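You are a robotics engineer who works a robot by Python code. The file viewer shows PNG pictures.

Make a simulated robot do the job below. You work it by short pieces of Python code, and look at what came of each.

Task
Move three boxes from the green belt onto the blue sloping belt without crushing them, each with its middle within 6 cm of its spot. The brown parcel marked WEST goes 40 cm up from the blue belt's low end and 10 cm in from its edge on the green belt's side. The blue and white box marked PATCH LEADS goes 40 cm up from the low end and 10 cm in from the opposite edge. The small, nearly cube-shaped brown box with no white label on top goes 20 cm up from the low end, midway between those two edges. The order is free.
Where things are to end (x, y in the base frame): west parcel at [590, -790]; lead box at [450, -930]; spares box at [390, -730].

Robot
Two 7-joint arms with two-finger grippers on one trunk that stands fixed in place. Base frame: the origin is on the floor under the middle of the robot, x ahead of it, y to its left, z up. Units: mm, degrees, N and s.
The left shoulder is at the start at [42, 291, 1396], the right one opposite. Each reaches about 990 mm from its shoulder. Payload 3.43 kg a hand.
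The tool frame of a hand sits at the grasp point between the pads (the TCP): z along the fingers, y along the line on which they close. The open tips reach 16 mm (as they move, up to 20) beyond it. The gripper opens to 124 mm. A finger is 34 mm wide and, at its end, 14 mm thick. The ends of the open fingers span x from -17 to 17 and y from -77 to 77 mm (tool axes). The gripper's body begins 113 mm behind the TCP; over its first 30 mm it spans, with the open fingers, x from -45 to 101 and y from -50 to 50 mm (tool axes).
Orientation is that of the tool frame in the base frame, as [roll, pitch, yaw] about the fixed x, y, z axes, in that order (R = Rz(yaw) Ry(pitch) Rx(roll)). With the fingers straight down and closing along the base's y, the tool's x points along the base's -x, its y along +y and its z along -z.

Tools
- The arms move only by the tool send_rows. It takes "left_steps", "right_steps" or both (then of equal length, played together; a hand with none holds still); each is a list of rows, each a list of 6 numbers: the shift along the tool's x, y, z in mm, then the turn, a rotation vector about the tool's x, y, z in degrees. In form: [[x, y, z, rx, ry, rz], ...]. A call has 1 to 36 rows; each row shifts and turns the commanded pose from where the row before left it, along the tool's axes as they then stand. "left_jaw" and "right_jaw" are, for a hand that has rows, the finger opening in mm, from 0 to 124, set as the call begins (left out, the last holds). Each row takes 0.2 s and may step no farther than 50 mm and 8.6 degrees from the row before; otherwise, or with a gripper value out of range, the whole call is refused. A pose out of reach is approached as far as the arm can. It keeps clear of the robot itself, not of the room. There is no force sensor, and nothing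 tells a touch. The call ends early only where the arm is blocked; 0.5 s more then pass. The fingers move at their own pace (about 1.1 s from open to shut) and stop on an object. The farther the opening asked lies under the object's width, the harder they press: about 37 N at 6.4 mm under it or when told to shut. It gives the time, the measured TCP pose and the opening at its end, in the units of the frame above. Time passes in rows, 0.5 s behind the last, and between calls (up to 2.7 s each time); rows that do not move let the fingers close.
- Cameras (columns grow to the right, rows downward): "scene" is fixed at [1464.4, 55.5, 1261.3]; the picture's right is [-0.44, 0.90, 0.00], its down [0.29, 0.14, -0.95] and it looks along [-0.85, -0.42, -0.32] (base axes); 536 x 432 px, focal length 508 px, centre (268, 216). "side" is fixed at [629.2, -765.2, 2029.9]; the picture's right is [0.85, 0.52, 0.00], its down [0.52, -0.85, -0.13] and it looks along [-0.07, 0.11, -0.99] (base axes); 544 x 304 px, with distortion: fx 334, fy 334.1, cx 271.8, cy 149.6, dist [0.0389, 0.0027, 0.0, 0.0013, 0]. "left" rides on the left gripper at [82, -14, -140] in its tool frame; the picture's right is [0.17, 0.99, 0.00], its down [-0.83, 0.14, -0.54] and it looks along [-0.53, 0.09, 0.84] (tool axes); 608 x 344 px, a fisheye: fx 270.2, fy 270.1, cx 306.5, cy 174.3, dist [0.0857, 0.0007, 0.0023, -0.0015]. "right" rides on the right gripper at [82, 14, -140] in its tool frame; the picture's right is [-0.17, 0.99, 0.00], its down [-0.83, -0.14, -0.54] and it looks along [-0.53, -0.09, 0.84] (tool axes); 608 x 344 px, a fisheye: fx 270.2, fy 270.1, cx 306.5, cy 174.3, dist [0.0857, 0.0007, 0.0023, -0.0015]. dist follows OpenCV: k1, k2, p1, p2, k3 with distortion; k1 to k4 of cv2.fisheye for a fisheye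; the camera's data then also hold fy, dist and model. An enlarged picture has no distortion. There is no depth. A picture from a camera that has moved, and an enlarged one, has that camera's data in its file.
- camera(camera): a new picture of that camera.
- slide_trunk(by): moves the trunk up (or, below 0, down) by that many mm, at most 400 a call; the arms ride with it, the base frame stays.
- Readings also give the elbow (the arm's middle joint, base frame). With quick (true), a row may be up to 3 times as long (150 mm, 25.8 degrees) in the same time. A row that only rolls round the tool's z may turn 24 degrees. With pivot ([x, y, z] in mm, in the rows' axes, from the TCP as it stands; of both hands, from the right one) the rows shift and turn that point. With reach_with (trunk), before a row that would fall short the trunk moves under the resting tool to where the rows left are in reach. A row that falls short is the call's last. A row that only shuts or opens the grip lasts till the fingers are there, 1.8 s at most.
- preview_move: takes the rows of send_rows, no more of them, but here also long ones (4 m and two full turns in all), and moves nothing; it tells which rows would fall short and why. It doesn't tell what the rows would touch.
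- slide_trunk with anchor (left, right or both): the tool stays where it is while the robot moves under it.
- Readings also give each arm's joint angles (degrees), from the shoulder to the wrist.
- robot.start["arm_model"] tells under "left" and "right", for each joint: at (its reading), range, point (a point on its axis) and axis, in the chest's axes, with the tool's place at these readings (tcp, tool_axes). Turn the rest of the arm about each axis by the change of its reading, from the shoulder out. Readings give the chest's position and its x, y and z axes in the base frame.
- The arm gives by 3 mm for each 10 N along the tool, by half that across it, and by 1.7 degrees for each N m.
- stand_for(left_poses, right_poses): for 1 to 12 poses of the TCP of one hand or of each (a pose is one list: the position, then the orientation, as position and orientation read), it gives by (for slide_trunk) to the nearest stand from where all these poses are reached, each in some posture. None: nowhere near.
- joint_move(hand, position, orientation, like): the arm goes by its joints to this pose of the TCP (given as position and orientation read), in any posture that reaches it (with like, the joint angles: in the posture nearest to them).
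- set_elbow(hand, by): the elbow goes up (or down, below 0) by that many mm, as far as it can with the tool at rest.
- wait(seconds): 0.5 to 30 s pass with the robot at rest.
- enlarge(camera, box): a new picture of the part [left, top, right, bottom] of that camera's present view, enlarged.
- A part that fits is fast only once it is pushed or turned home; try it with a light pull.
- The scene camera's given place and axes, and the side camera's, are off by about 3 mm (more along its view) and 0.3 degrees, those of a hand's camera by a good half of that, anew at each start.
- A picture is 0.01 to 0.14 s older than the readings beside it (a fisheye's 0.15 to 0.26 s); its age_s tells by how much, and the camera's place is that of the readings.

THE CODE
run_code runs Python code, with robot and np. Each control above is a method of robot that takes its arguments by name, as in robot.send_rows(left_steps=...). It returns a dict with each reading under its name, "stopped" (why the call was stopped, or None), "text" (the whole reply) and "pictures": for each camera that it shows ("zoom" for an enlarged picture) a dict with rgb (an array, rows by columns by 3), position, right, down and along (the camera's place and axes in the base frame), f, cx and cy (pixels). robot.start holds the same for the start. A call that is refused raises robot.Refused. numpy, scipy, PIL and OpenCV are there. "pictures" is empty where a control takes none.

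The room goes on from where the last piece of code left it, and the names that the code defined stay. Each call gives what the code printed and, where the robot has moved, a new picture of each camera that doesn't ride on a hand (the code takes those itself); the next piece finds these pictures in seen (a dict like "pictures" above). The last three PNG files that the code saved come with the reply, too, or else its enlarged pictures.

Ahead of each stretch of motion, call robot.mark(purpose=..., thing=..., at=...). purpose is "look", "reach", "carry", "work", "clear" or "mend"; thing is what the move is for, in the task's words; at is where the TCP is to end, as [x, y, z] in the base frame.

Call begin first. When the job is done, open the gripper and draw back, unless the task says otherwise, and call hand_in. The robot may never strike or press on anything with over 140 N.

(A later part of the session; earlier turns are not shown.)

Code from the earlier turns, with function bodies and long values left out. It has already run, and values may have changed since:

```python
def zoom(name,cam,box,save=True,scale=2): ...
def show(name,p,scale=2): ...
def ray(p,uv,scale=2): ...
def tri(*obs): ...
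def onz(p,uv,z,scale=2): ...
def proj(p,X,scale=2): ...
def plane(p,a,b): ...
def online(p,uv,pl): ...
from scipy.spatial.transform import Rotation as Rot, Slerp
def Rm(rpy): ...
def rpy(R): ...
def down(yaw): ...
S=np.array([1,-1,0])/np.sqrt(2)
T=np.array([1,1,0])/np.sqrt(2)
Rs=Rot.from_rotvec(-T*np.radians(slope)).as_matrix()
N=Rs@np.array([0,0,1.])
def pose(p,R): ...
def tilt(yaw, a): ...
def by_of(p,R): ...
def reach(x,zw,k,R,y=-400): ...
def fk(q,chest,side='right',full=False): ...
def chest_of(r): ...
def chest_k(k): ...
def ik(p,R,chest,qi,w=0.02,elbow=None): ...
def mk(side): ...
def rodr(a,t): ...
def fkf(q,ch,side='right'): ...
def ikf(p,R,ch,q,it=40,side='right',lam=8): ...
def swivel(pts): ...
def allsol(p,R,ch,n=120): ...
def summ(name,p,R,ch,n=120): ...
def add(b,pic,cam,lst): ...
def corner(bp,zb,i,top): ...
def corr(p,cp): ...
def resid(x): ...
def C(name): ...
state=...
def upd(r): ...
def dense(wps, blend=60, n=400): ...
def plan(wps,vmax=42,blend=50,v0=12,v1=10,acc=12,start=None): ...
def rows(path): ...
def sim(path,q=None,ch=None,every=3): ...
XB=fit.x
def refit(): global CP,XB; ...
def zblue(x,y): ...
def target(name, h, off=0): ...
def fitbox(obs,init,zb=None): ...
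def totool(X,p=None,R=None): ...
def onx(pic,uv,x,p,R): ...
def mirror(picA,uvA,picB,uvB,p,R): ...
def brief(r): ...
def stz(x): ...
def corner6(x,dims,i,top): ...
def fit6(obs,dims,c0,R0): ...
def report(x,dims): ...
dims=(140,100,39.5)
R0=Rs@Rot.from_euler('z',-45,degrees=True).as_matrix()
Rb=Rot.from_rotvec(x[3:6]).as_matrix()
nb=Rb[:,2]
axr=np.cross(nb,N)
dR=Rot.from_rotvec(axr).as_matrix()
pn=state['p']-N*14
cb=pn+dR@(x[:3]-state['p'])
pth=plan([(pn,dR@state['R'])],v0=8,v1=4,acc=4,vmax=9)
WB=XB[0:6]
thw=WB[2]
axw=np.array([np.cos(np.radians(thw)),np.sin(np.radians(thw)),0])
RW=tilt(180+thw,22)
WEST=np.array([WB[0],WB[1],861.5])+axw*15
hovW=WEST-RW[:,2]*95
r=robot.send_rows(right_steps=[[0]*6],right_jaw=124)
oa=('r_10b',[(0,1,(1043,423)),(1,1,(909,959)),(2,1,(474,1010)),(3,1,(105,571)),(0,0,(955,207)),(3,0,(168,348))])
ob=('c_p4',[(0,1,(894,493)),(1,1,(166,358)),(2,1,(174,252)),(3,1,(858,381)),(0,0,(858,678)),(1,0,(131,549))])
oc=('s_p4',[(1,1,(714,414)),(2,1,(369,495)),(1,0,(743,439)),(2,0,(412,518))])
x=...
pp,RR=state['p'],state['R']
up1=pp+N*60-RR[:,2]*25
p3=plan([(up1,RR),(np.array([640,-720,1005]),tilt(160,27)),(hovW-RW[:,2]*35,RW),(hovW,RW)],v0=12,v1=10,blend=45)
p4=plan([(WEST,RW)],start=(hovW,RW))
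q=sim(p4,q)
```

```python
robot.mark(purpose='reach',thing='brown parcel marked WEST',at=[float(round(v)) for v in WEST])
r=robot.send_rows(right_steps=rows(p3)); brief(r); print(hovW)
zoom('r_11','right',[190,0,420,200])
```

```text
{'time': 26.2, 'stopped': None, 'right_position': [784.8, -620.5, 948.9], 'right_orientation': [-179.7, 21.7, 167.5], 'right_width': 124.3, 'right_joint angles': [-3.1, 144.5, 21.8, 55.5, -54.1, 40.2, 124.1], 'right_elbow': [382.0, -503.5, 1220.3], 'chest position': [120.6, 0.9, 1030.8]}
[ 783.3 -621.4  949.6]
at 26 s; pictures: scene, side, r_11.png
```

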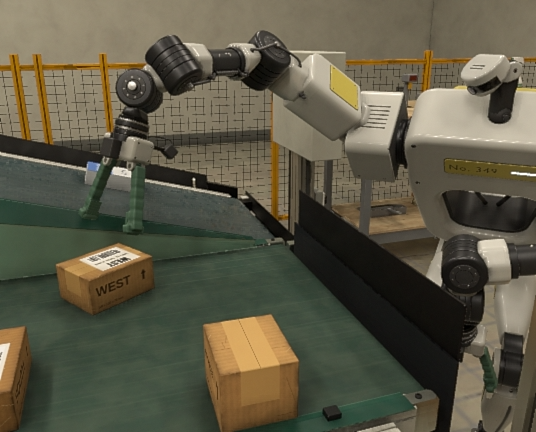

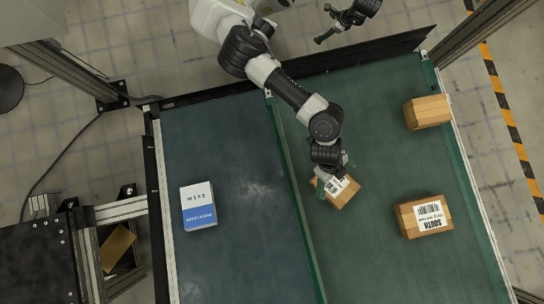

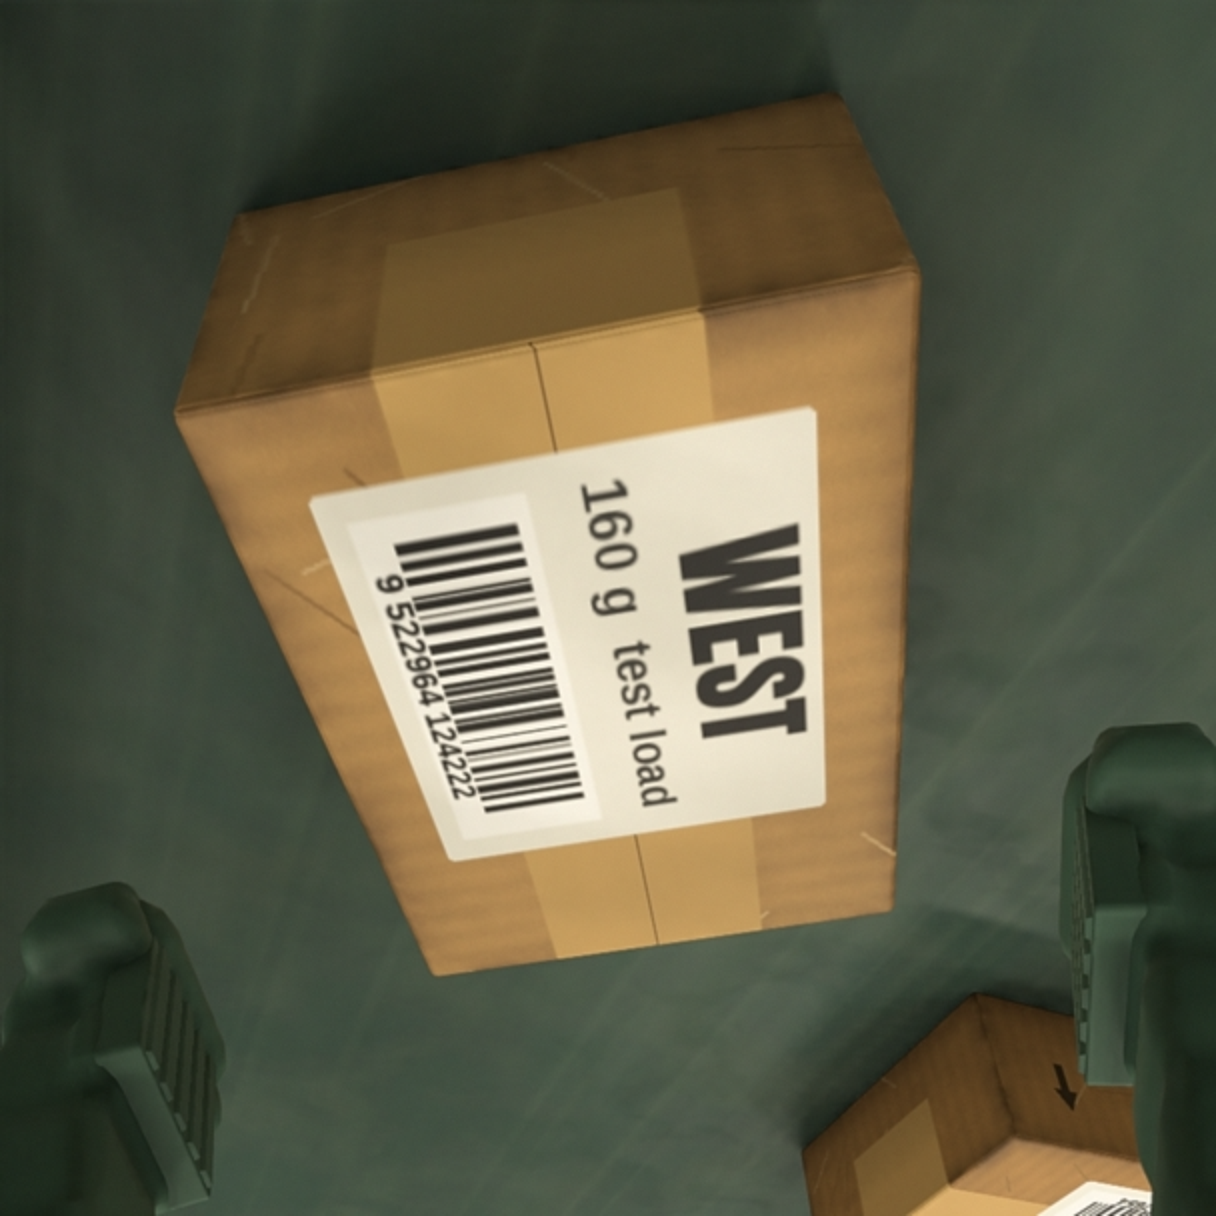

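```python
ow=('r_11',[(0,1,(921,268)),(1,1,(892,911)),(2,1,(433,977)),(3,1,(172,411)),(0,0,(838,92)),(3,0,(238,214))])
xw,f=fit6([ow],(139.6,109.6,69.3),np.array([803,-626,834]),Rot.from_euler('z',-12.5,degrees=True).as_matrix())
print(xw[:3],rpy(Rot.from_rotvec(xw[3:]).as_matrix()),f)
xw2,f=fitbox([ow],[803,-626,-12.5,139.6,109.6,69.3]); print(xw2,f)
thw=xw2[2]; axw=np.array([np.cos(np.radians(thw)),np.sin(np.radians(thw)),0])
RW=tilt(180+thw,22); WEST=np.array([(xw2[0]+xw[0])/2,(xw2[1]+xw[1])/2,862])+axw*15
print(WEST)
assert np.linalg.norm(WEST[:2]-[818,-629])<4
p4=plan([(WEST,RW)],v0=12,v1=6,acc=8,vmax=30)
r=robot.send_rows(right_steps=rows(p4)); brief(r)
zoom('r_12','right',[140,0,460,260])
zoom('c_w2','scene',[48,212,172,322])
```

```text
[ 804.2 -625.1  832.9] [  0.2  -0.3 -12.6] [-0.9  0.4  0.8  0.5 -0.1 -0.9  1.3 -1.1  1.6 -0.1 -2.6  1.3]
[ 803.8 -625.   -12.6] [ 1.6  2.   0.9  0.3 -0.4 -0.2  0.3  1.2  2.3 -1.8 -5.1  0.1]
[ 818.7 -628.3  862. ]
{'time': 27.9, 'stopped': None, 'right_position': [817.4, -628.2, 860.3], 'right_orientation': [179.9, 22.0, 167.4], 'right_width': 124.3, 'right_joint angles': [-14.7, 143.7, 25.2, 50.7, -46.7, 36.8, 126.6], 'right_elbow': [415.4, -508.0, 1167.2], 'chest position': [120.4, 0.8, 1030.8]}
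at 28 s; pictures: scene, side, r_12.png, c_w2.png
```

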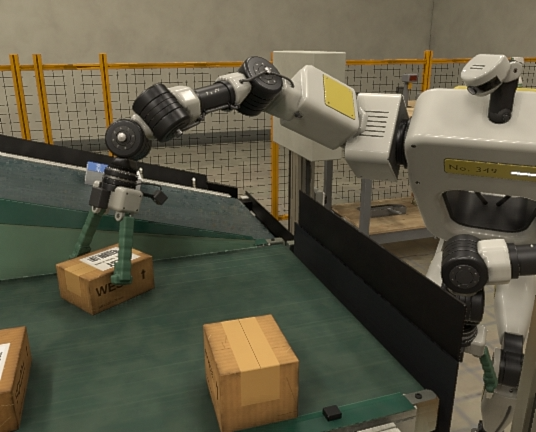

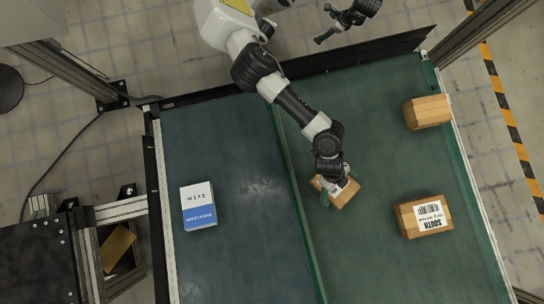

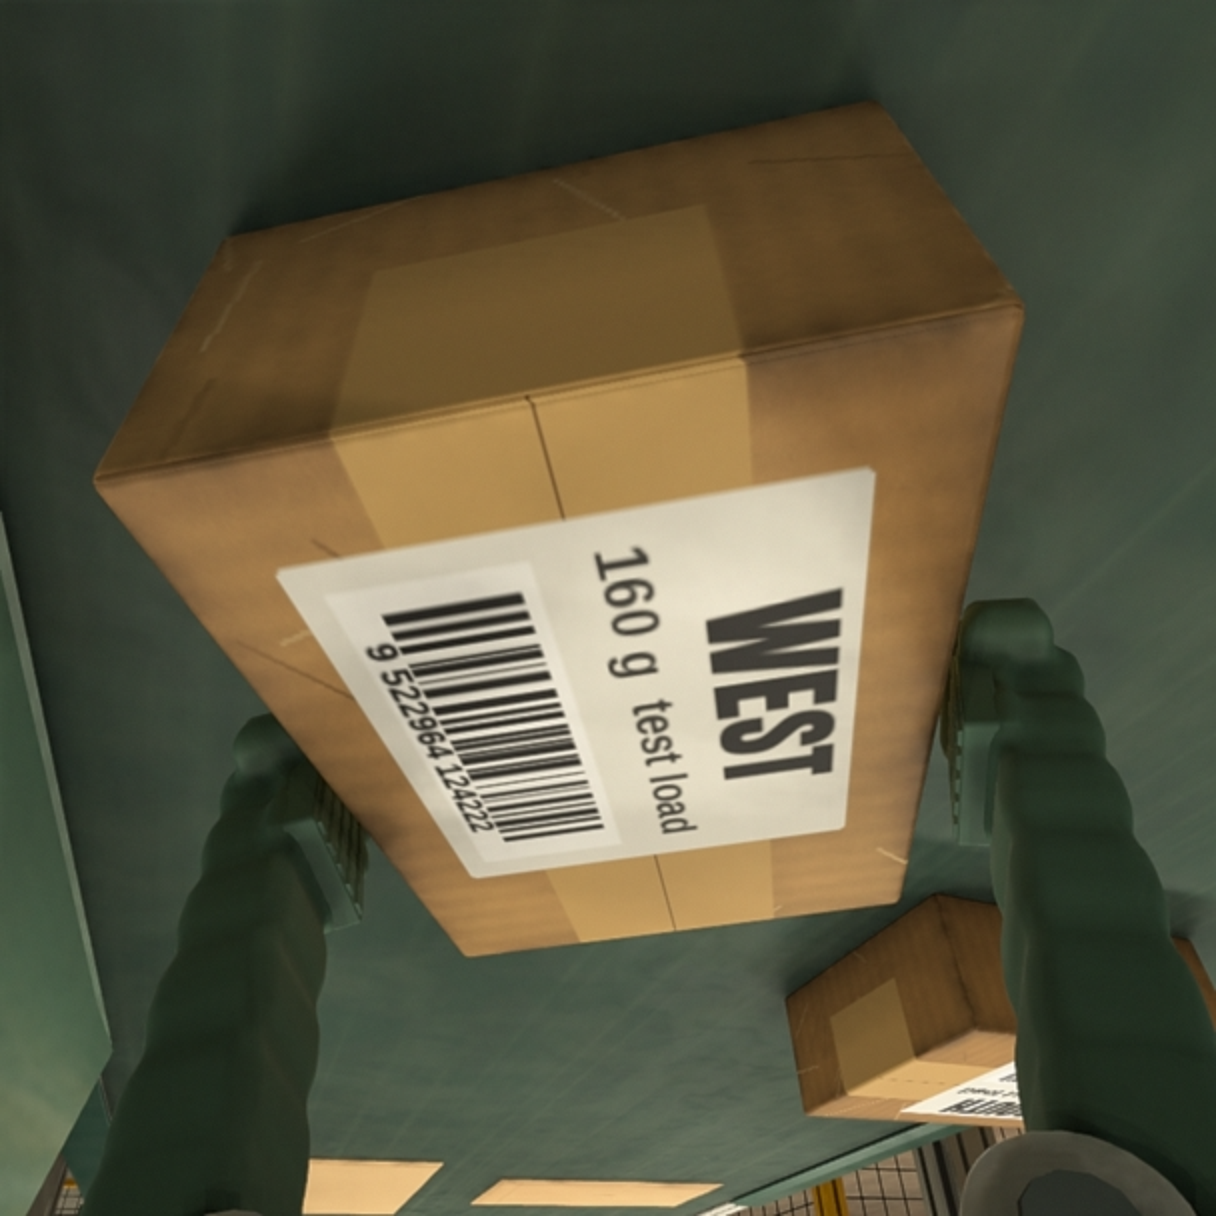

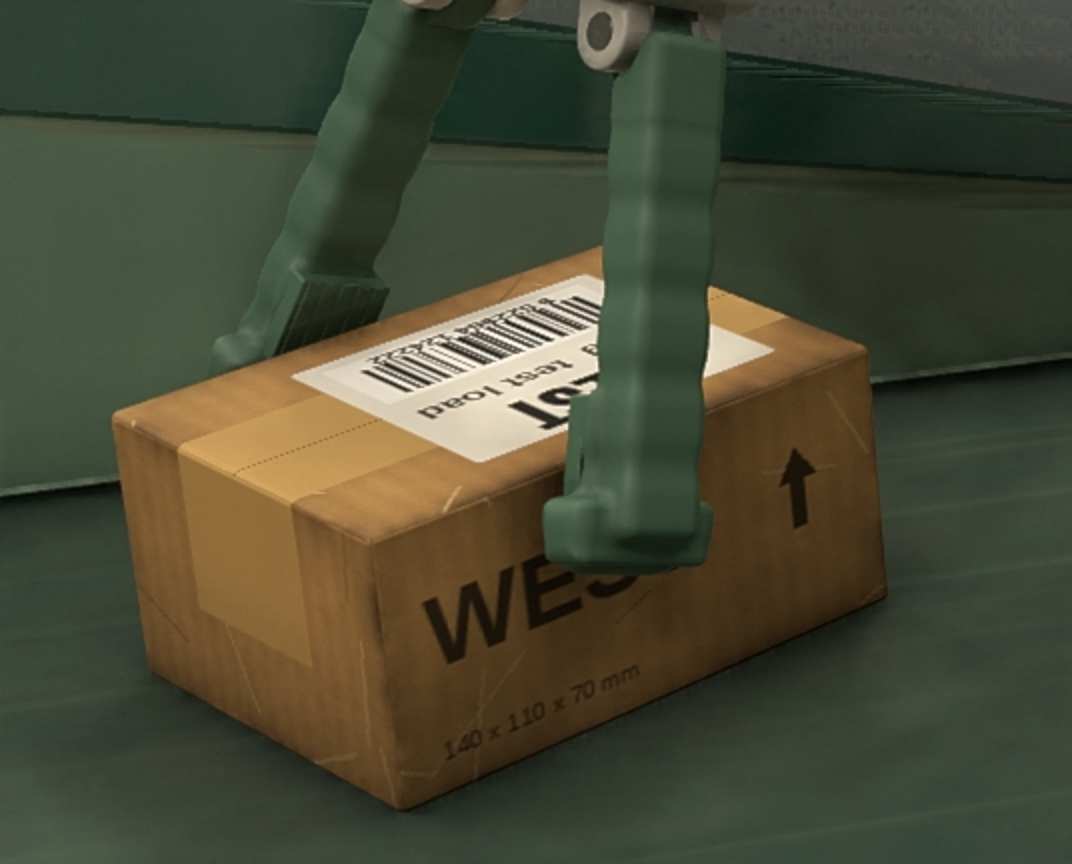

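```python
r=robot.send_rows(right_steps=[[0]*6,[0]*6],right_jaw=113); brief(r)
zoom('r_13','right',[140,0,460,260])
gW=(state['p'].copy(),state['R'].copy())
```

```text
{'time': 28.8, 'stopped': None, 'right_position': [817.3, -628.3, 860.2], 'right_orientation': [179.9, 22.0, 167.3], 'right_width': 119.4, 'right_joint angles': [-14.7, 143.7, 25.2, 50.7, -46.8, 36.8, 126.6], 'right_elbow': [415.4, -508.0, 1167.2], 'chest position': [120.6, 0.8, 1030.8]}
at 29 s; pictures: scene, side, r_13.png
```

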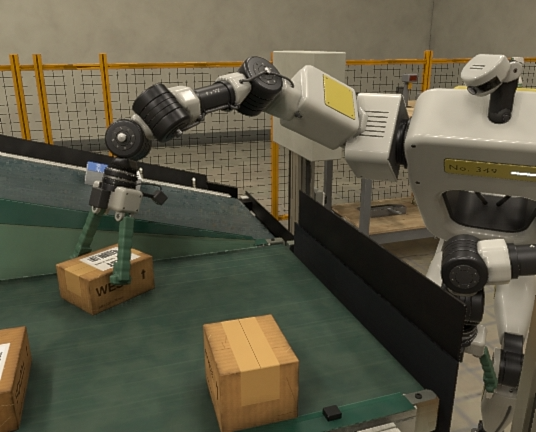

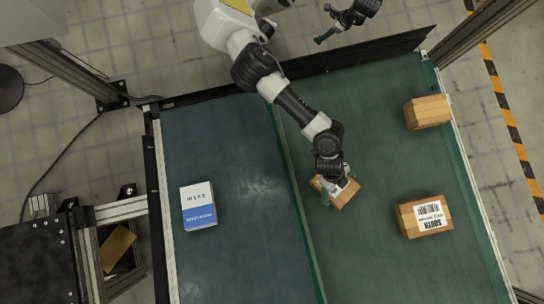

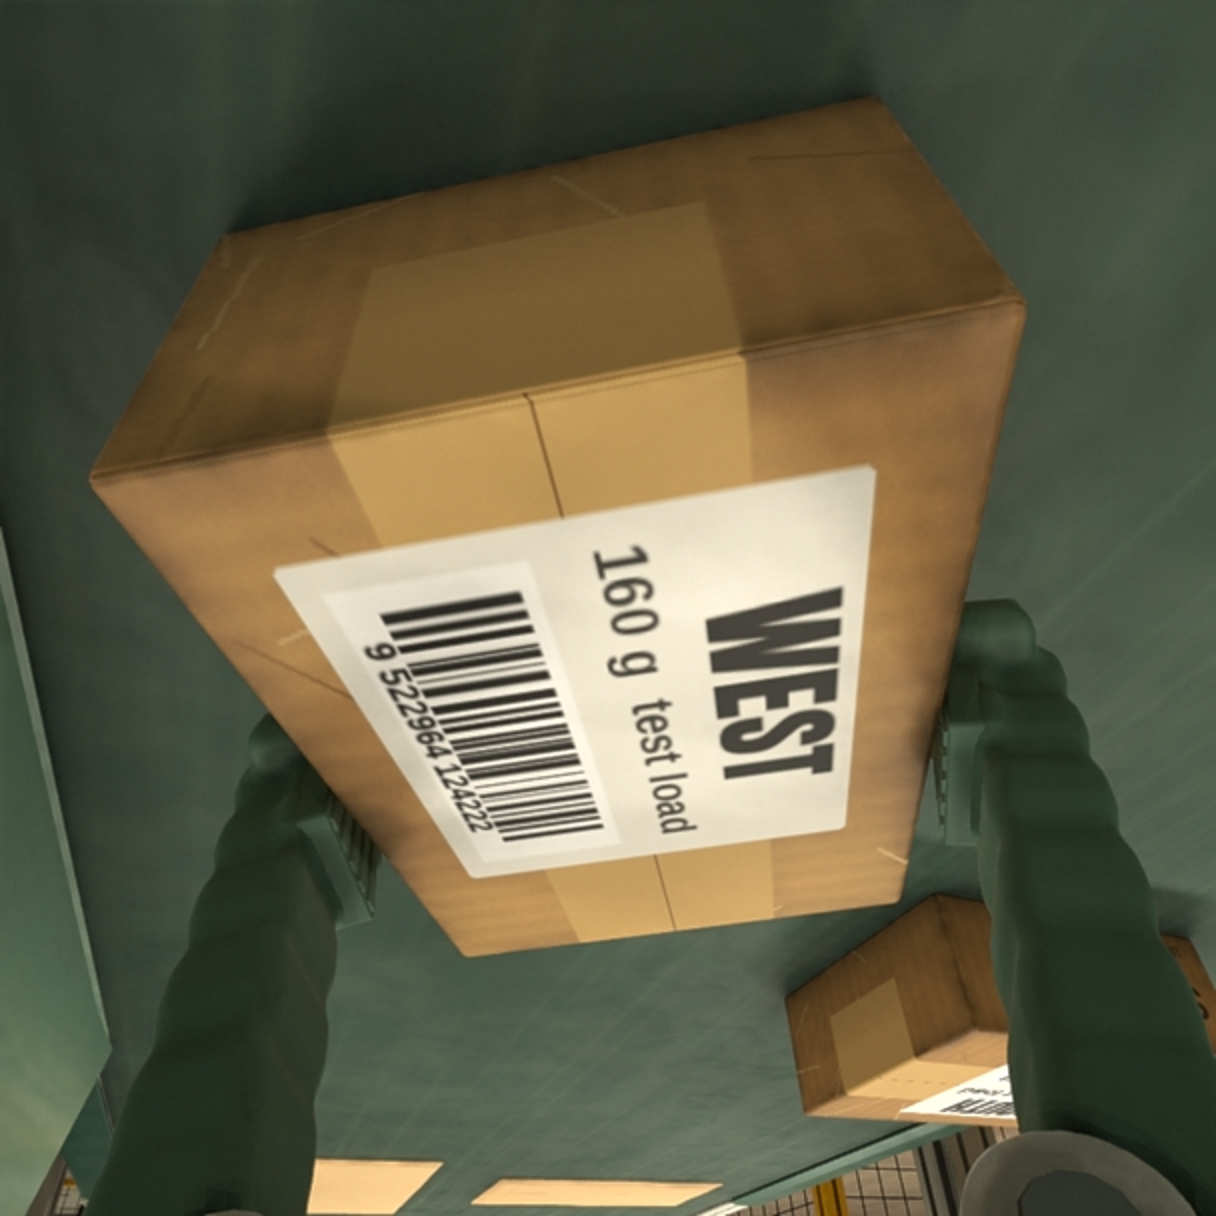

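```python
hW=860.2-798.9
PTw=target('west',hW)+Rs@S*14
robot.mark(purpose='carry',thing='brown parcel marked WEST',at=[float(round(v)) for v in PTw])
pl1=plan([(state['p']+[-8,0,60],state['R'])],v0=6,acc=9,v1=15)
print(robot.preview_move(right_steps=rows(pl1))['text'])
r=robot.send_rows(right_steps=rows(pl1),right_jaw=116.3); brief(r)
zoom('r_14','right',[140,0,460,260])
zoom('c_w3','scene',[48,192,172,302])
```

```text
every row is in reach
{'time': 30.3, 'stopped': None, 'right_position': [809.7, -628.8, 921.3], 'right_orientation': [179.9, 22.0, 167.4], 'right_width': 119.7, 'right_joint angles': [-10.0, 146.2, 22.2, 47.8, -50.8, 42.7, 123.9], 'right_elbow': [411.5, -496.4, 1193.6], 'chest position': [120.8, 0.7, 1030.7]}
at 30 s; pictures: scene, side, r_14.png, c_w3.png
```

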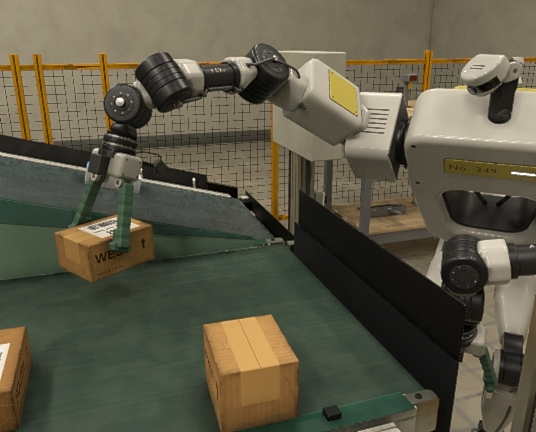

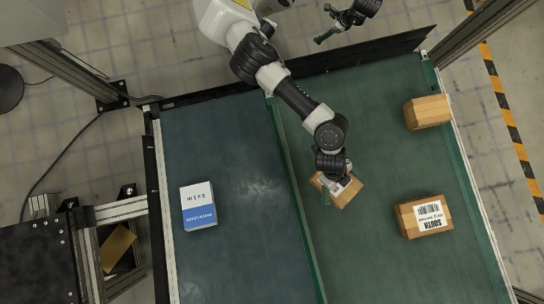

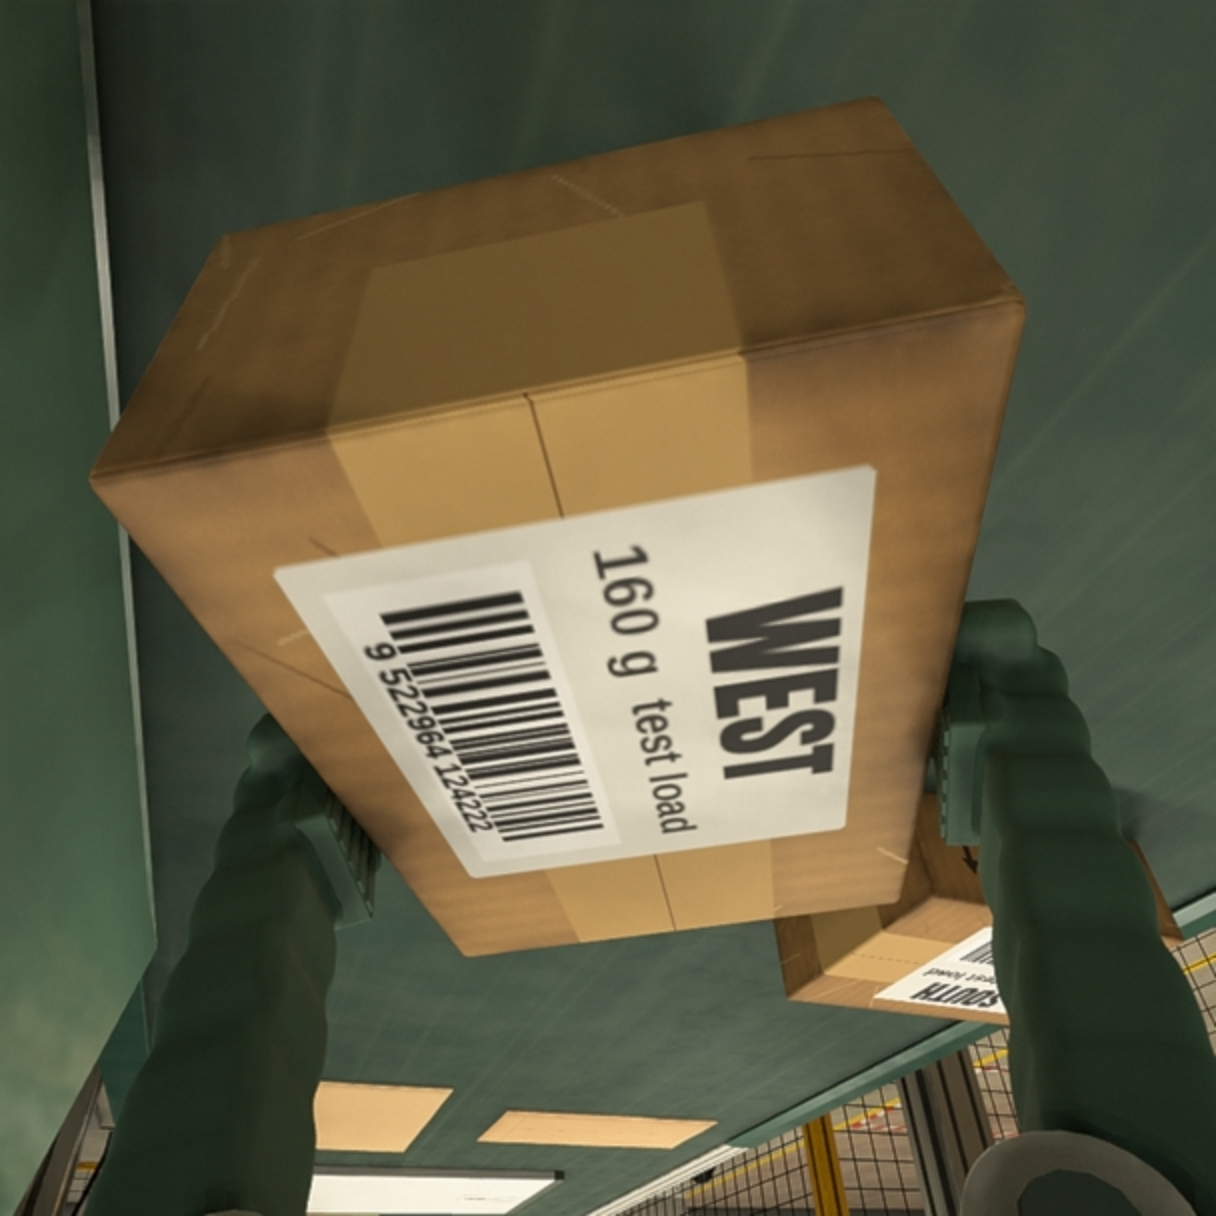

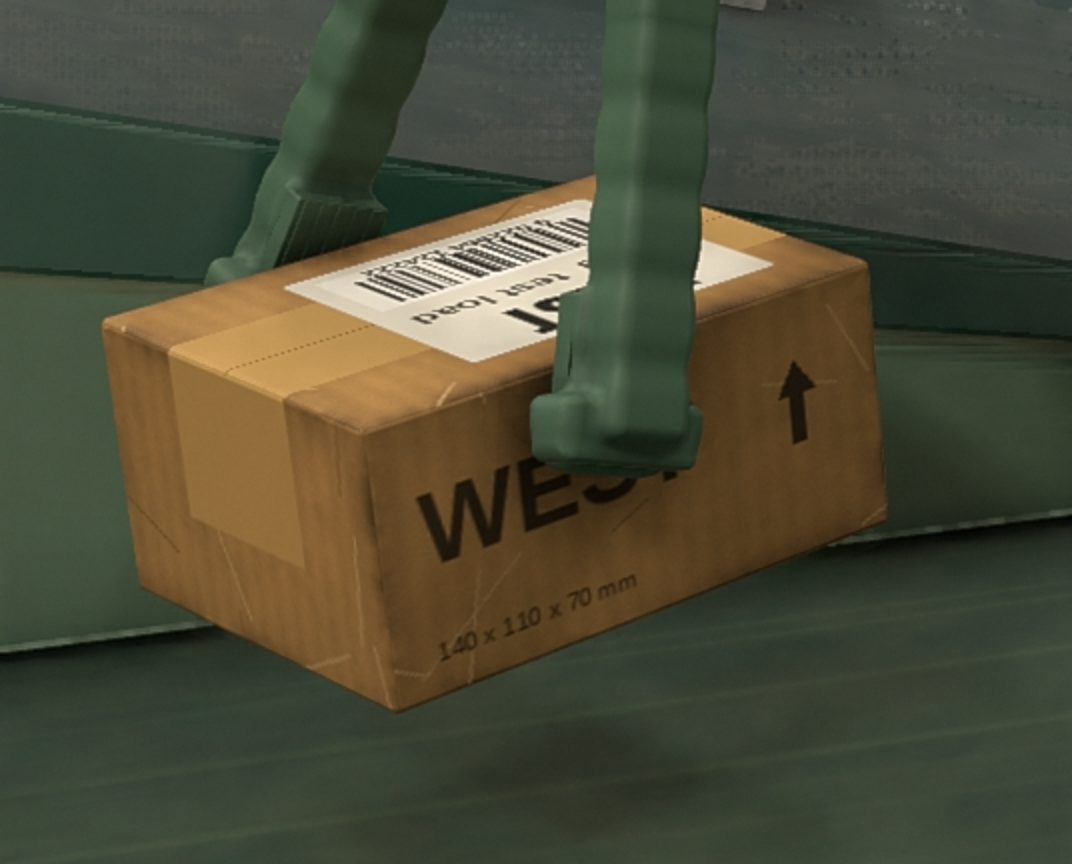

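```python
def zenv(X):
    s,t=X@S,X@T; zb=zblue(X[0],X[1])
    if t>25: return 799.
    if t>-40: return max(zb+8,808)
    if t>-480: return zb+1
    return zb+60
def boxpts(c,R,dims):
    g=np.linspace(-.5,.5,7)
    return np.array([c+R@np.array([a*dims[0],b*dims[1],-dims[2]/2]) for a in g for b in g])
def clear(path,g,c,Rb,dims):
    loc=(boxpts(c,Rb,dims)-g[0])@g[1]
    return [round(min(X[2]-zenv(X) for X in p+loc@R.T)) for p,R in path]
RbW=Rot.from_euler('z',thw,degrees=True).as_matrix(); cW=np.array([804,-625,833.9])
RPw=Rs@tilt(135,22)
p5=plan([(np.array([785,-638,1005]),tilt(163,26)),(PTw+N*55+T*45,Rs@tilt(139,22)),(PTw+N*42,RPw),(PTw+N*16,RPw)],v0=15,v1=8,blend=40,vmax=38)
print(PTw,len(p5),clear(p5,gW,cW,RbW,(140,110,70)))
pv=robot.preview_move(right_steps=rows(p5))['text'];print(pv)
q=sim(p5,every=2)
```

```text
[ 594.5 -794.5  958.7] 13 [61, 74, 96, 27, 32, 27, 33, 40, 45, 51, 39, 23, 16]
every row is in reach
0 [ 810. -629.  921.] [-10. 146.  22.  48. -51.  43. 124.] err 0.0 elbow [ 411. -495. 1195.]
2 [ 799. -633.  959.] [ -5. 145.  22.  50. -53.  41. 124.] err 0.0 elbow [ 393. -499. 1216.]
4 [ 757. -657. 1006.] [  6. 141.  22.  61. -59.  32. 128.] err 0.1 elbow [ 339. -525. 1247.]
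6 [ 698. -697. 1008.] [ 18. 132.  20.  75. -63.  18. 134.] err 0.0 elbow [ 274. -568. 1247.]
8 [ 639. -737. 1010.] [ 29. 125.  16.  84. -68.   7. 139.] err 0.0 elbow [ 216. -600. 1234.]
10 [ 593. -781.  996.] [ 38. 119.  10.  87. -71.   1. 140.] err 0.0 elbow [ 180. -624. 1206.]
12 [ 591. -791.  974.] [ 39. 117.   9.  87. -70.  -1. 140.] err 0.1 elbow [ 178. -632. 1193.]
at 30 s; pictures: scene, side
```

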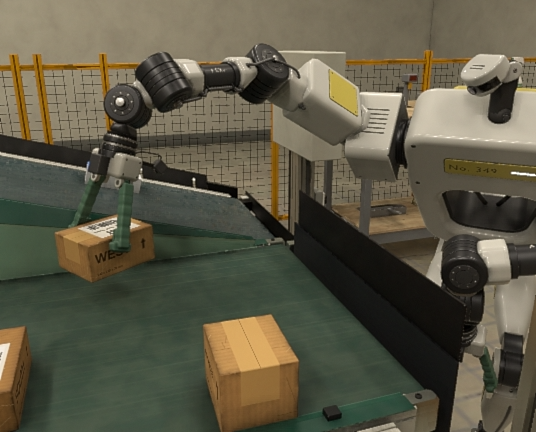

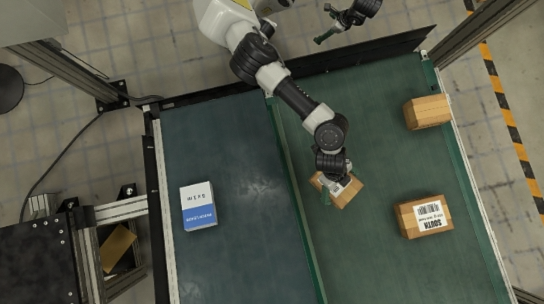

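```python
p5=plan([(np.array([783,-639,1018]),tilt(163,27)),(PTw+N*60+T*45,Rs@tilt(139,22)),(PTw+N*45,RPw),(PTw+N*17,RPw)],v0=15,v1=8,blend=40,vmax=38)
print(clear(p5,gW,cW,RbW,(140,110,70)))
pv=robot.preview_move(right_steps=rows(p5))['text'];print(pv); assert pv=='every row is in reach'
r=robot.send_rows(right_steps=rows(p5)); brief(r)
zoom('r_15','right',[140,0,460,260])
zoom('c_w4','scene',[55,135,165,224])
```

```text
[61, 74, 97, 31, 41, 37, 42, 48, 52, 56, 41, 25, 17]
every row is in reach
{'time': 33.1, 'stopped': None, 'right_position': [590.6, -791.9, 973.8], 'right_orientation': [179.6, 37.3, 135.2], 'right_width': 119.1, 'right_joint angles': [38.9, 118.2, 6.1, 87.6, -67.7, 0.3, 140.4], 'right_elbow': [179.4, -625.8, 1196.6], 'chest position': [120.5, 0.6, 1031.1]}
at 33 s; pictures: scene, side, r_15.png, c_w4.png
```

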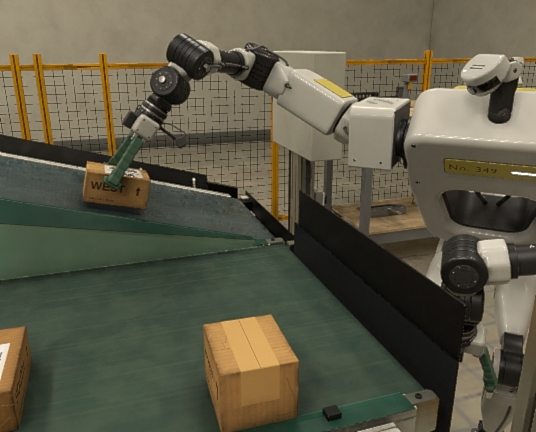

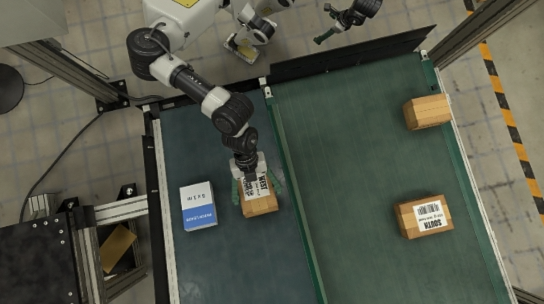

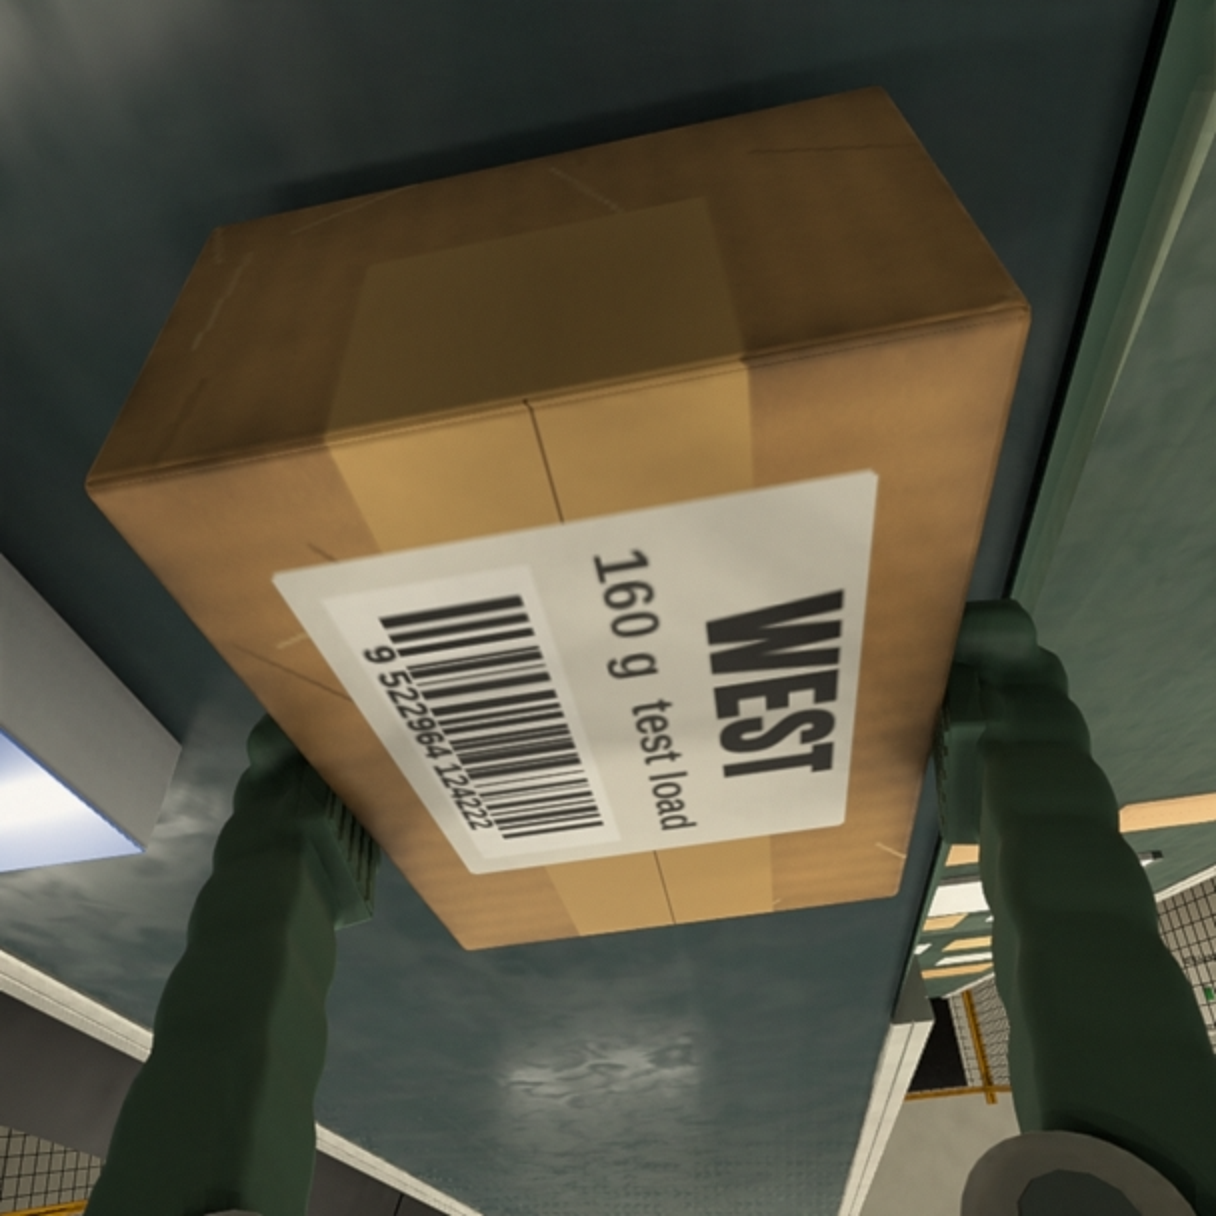

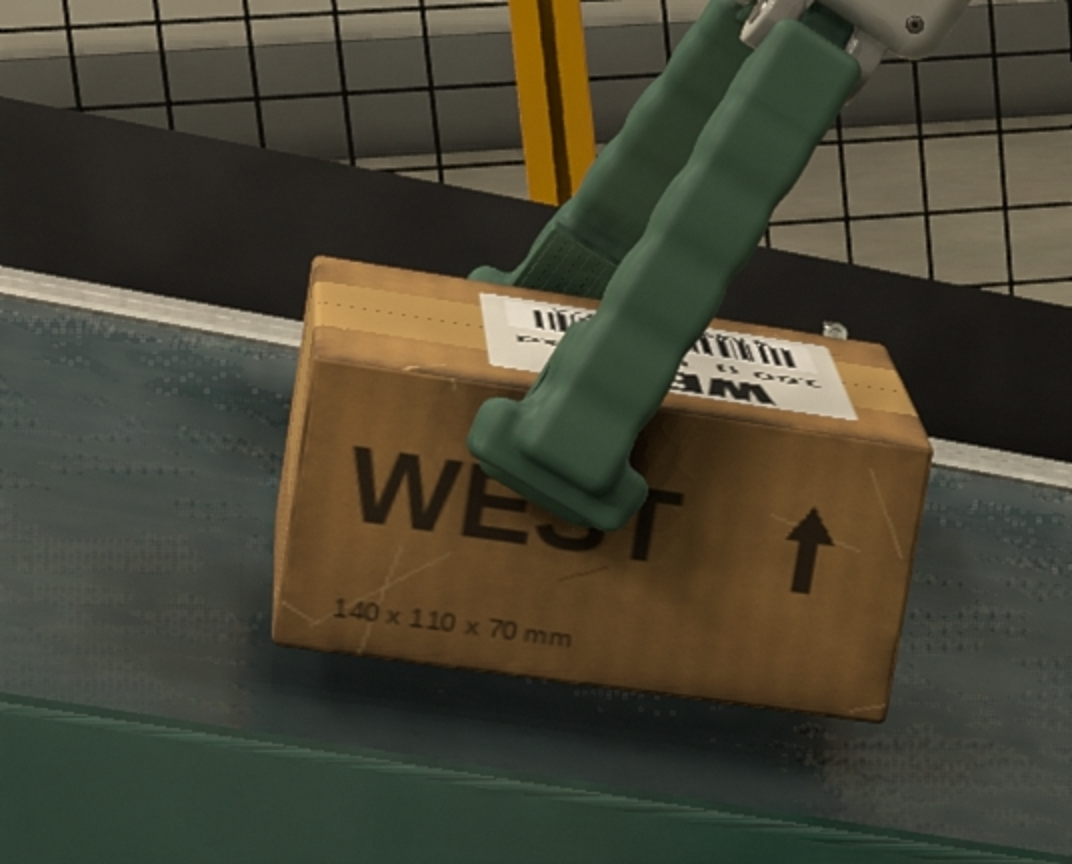

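```python
dW=(139.6,109.6,69.5)
oa=('r_15',[(0,1,(1032,308)),(1,1,(897,895)),(2,1,(466,951)),(3,1,(84,487)),(0,0,(881,84)),(3,0,(214,229))])
ob=('c_w4',[(0,1,(933,450)),(1,1,(308,360)),(2,1,(315,256)),(3,1,(883,343)),(0,0,(885,724)),(1,0,(279,644))])
for o in ([oa,ob],[oa]):
    x,f=fit6(o,dW,state['p'],R0); report(x,dW)
def setdown(x,dims,extra=0.5):
    Rb=Rot.from_rotvec(x[3:6]).as_matrix(); dR=Rot.from_rotvec(np.cross(Rb[:,2],N)).as_matrix()
    c=state['p']+dR@(x[:3]-state['p']); b=c-N*dims[2]/2
    gap=(b[2]-zblue(b[0],b[1]))*N[2]
    pn=state['p']-N*(gap+extra); print('gap',gap,'turn',np.degrees(np.cross(Rb[:,2],N)),'centre after',c-N*gap,'tcp',pn)
    assert 5<gap<35
    return plan([(pn,dR@state['R'])],v0=8,v1=4,acc=4,vmax=9)
pth=setdown(x,dW,0)
r=robot.send_rows(right_steps=rows(pth)); brief(r)
zoom('r_16','right',[140,0,460,260])
zoom('c_w5','scene',[55,135,165,224])
```

```text
centre [ 586.5 -786.3  943.7] rpy [  0.1 -13.8 -44.6] bottom gaps [18.3, 13.8, 13.4, 17.8]
centre [ 586.7 -786.4  943.3] rpy [  0.2 -13.8 -44.5] bottom gaps [17.9, 13.5, 12.8, 17.3]
gap 14.356060046380101 turn [-1.5 -1.  -0.1] centre after [ 590.  -789.9  929.3] tcp [ 593.3 -794.6  960. ]
{'time': 34.1, 'stopped': None, 'right_position': [593.6, -795.9, 960.9], 'right_orientation': [179.8, 39.3, 134.9], 'right_width': 119.1, 'right_joint angles': [40.0, 116.2, 4.9, 90.0, -66.5, -3.9, 141.4], 'right_elbow': [170.4, -635.2, 1188.0], 'chest position': [120.3, 0.7, 1031.2]}
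at 34 s; pictures: scene, side, r_16.png, c_w5.png
```

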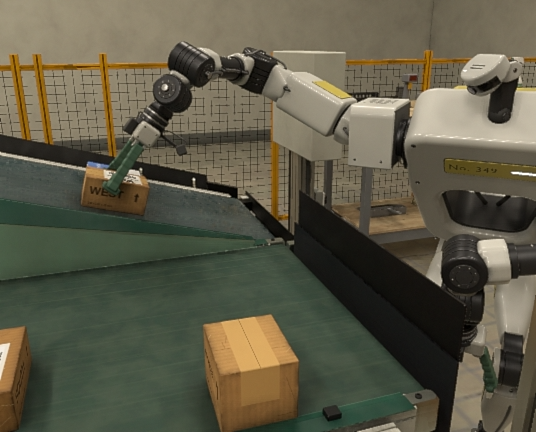

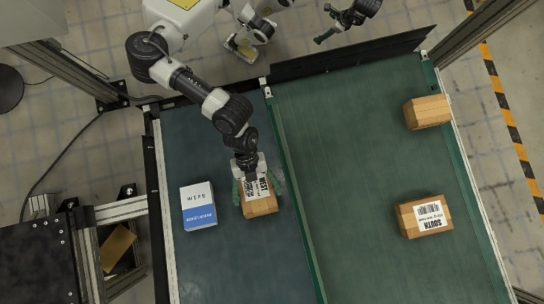

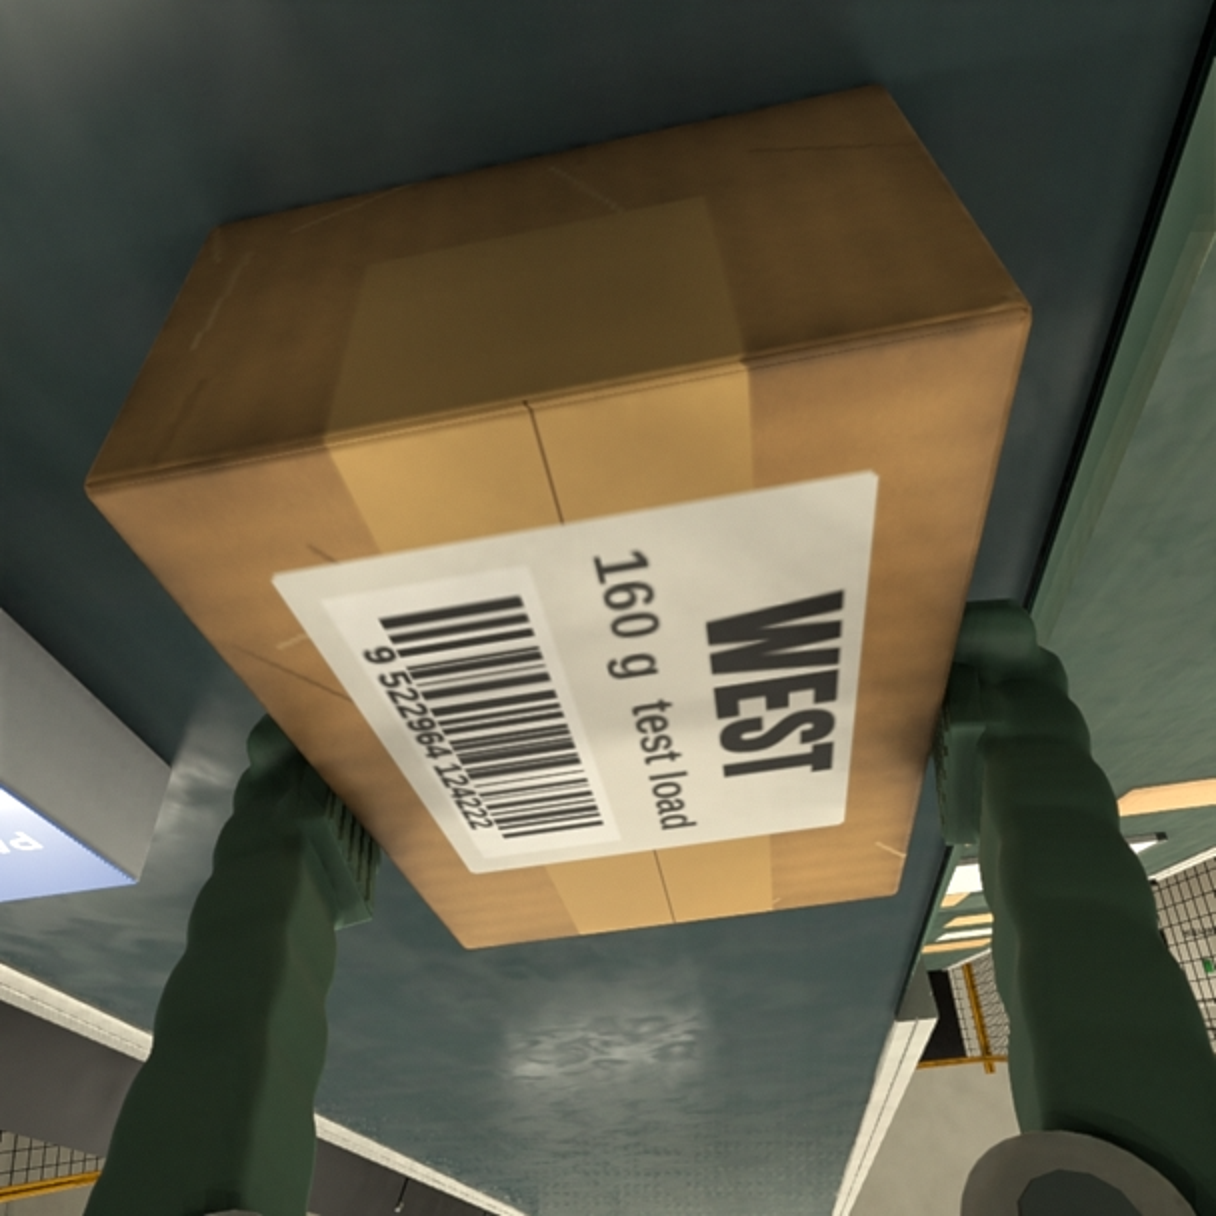

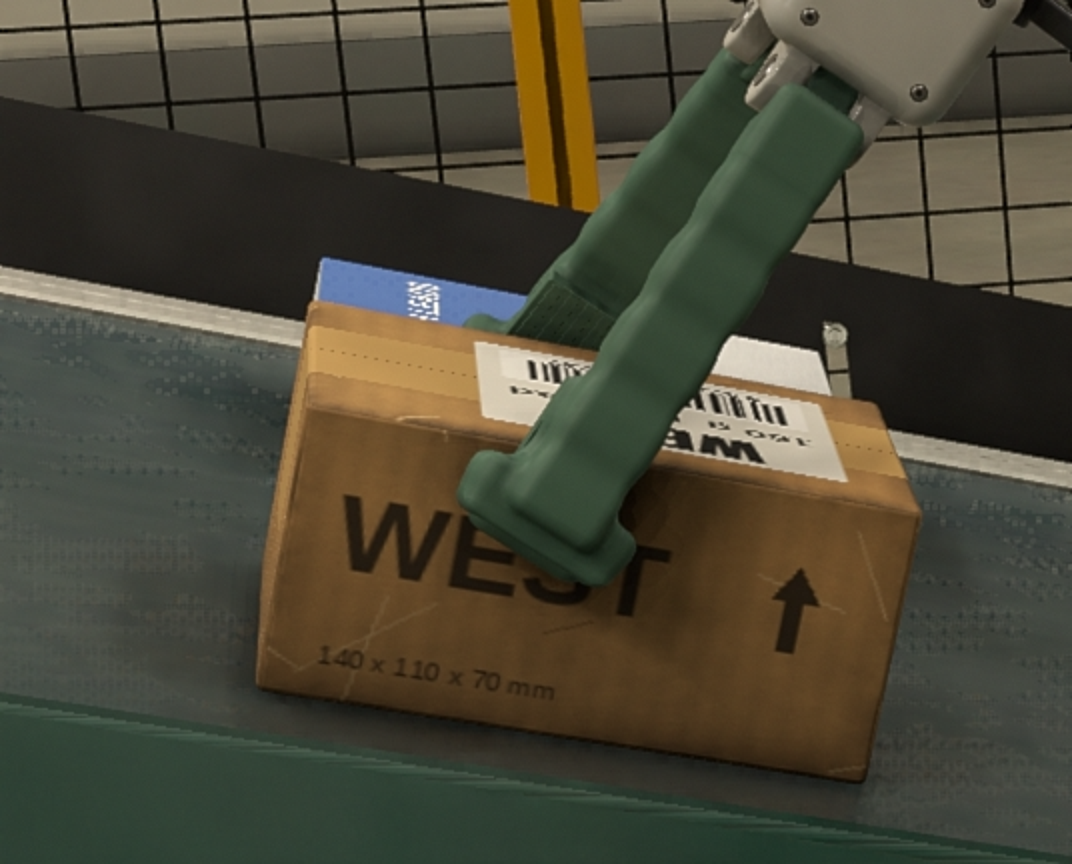

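```python
SB=XB[12:18]; ths=SB[2]; axs_=np.array([np.cos(np.radians(ths)),np.sin(np.radians(ths)),0])
aS=50
RS=tilt(180+ths,aS); SPA=np.array([SB[0],SB[1],873])+axs_*14
hovS=SPA-RS[:,2]*120+np.array([0,0,15])
ch=state['ch']
print(SPA,hovS)
summ('grasp',SPA,RS,ch,80)
summ('hover',hovS,RS,ch,120)
for yaw in (200,180,160):
    summ('put%d'%yaw,target('spares',74),Rs@tilt(yaw,aS),ch,80)
```

```text
[ 964.9 -219.9  873. ] [ 897.7 -282.7  965.1]
grasp 30
    br 1 sw -177 [116.   2.  29.  36. -55. -73.  -4.] [ 512. -318.  940.]
    br 1 sw -142 [114. -11.  40.  51.  -8. -86. -52.] [ 506. -240.  923.]
    br 1 sw -108 [ 125.  -12.   49.   39.   51.  -76. -109.] [ 516. -234.  996.]
    br 1 sw  -80 [ 133.  -10.   65.   30.   61.  -62. -125.] [ 519. -254. 1037.]
    br 1 sw   -5 [ 142.   -0.  117.   20.   68.  -16. -152.] [ 516. -318. 1074.]
    br 1 sw   65 [ 141.   24. -101.   44.  -40.   25.   83.] [ 496. -418. 1069.]
    br 1 sw  171 [117.   5.  23.  32. -59. -66.   3.] [ 513. -334.  951.]
    br 1 sw  177 [117.   3.  27.  34. -57. -70.  -0.] [ 513. -325.  945.]
hover 68
    br 1 sw -143 [ 119.   -4.   20.   59.   59. -109. -103.] [ 516. -273.  958.]
    br 1 sw  -37 [ 156.   -4.  114.   47.   84.  -17. -171.] [ 492. -292. 1165.]
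    br 1 sw   44 [ 170.   31. -147.   69.   -5.   34.  119.] [ 419. -475. 1203.]
    br 1 sw   88 [142.  37. -77.  58. -63.  14.  74.] [ 455. -498. 1082.]
    br 1 sw  113 [130.  30. -41.  49. -81. -10.  58.] [ 479. -465. 1033.]
    br 1 sw  118 [129.  28. -33.  47. -83. -16.  55.] [ 484. -456. 1026.]
    br 2 sw   48 [-12. 147.  39.  69. -11.  34. 114.] [ 420. -483. 1194.]
    br 2 sw   73 [-28. 141.  80.  63. -48.  24.  86.] [ 438. -506. 1121.]
    br 2 sw  104 [-46. 147. 127.  52. -76.  -1.  63.] [ 471. -478. 1047.]
    br 2 sw  104 [-46. 147. 127.  52. -76.  -1.  63.] [ 471. -478. 1047.]
put200 35
    br 1 sw   75 [-66.  43. 102. 110. -26.  36.  65.] [-111. -575. 1104.]
    br 1 sw  105 [-33.  50. 105. 107. -66.  27.  52.] [ -84. -604.  968.]
    br 1 sw  121 [-15.  53. 104. 105. -84.  20.  48.] [ -41. -617.  912.]
    br 2 sw   -2 [ 33. 138. -97. 105.  81.  22. 100.] [ 172. -572. 1279.]
    br 2 sw   27 [ 63. 141. -91. 109.  45.  33.  89.] [  36. -559. 1276.]
    br 2 sw   56 [ 93. 140. -83. 111.   4.  37.  75.] [ -75. -561. 1195.]
    br 2 sw   84 [124. 135. -77. 110. -39.  34.  60.] [-113. -583. 1061.]
    br 2 sw  112 [155. 129. -75. 106. -75.  24.  50.] [ -66. -610.  940.]
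put180 43
    br 1 sw   74 [-66.  37.  98. 123. -16.  15.  81.] [-139. -545. 1111.]
    br 1 sw  105 [-32.  42. 102. 122. -54.  11.  74.] [-123. -570.  953.]
    br 1 sw  131 [ -3.  47. 102. 120. -83.   4.  69.] [ -42. -591.  853.]
    br 1 sw  132 [ -2.  47. 102. 120. -84.   4.  69.] [ -38. -592.  850.]
    br 2 sw  -10 [  26.  141. -100.  120.   84.    4.  101.] [ 205. -555. 1290.]
    br 2 sw   38 [ 76. 145. -90. 123.  29.  14.  91.] [ -31. -535. 1266.]
    br 2 sw   64 [104. 144. -84. 123.  -4.  15.  84.] [-123. -540. 1160.]
    br 2 sw   92 [134. 141. -79. 122. -39.  13.  77.] [-142. -559. 1015.]
    br 2 sw  125 [170. 135. -77. 120. -76.   6.  70.] [ -65. -586.  872.]
    br 2 sw  125 [170. 134. -77. 120. -77.   6.  70.] [ -64. -587.  871.]
put160 37
    br 1 sw   73 [-66.  35.  98. 134. -16. -10.  97.] [-146. -537. 1113.]
    br 1 sw  110 [-25.  40. 101. 134. -58. -12.  93.] [-118. -564.  917.]
    br 1 sw  133 [  2.  44. 100. 133. -84. -14.  92.] [ -34. -581.  828.]
    br 2 sw  -10 [ 25. 145. -98. 133.  81. -14. 105.] [ 219. -536. 1303.]
    br 2 sw   50 [ 88. 147. -86. 134.  12. -10. 100.] [ -85. -527. 1229.]
    br 2 sw   80 [121. 144. -82. 134. -23. -10.  96.] [-152. -542. 1076.]
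    br 2 sw  118 [164. 138. -79. 133. -67. -12.  93.] [ -94. -570.  882.]
    br 2 sw  123 [170. 137. -79. 133. -73. -13.  92.] [ -75. -574.  861.]
at 34 s; pictures: none, as the robot has not moved
```

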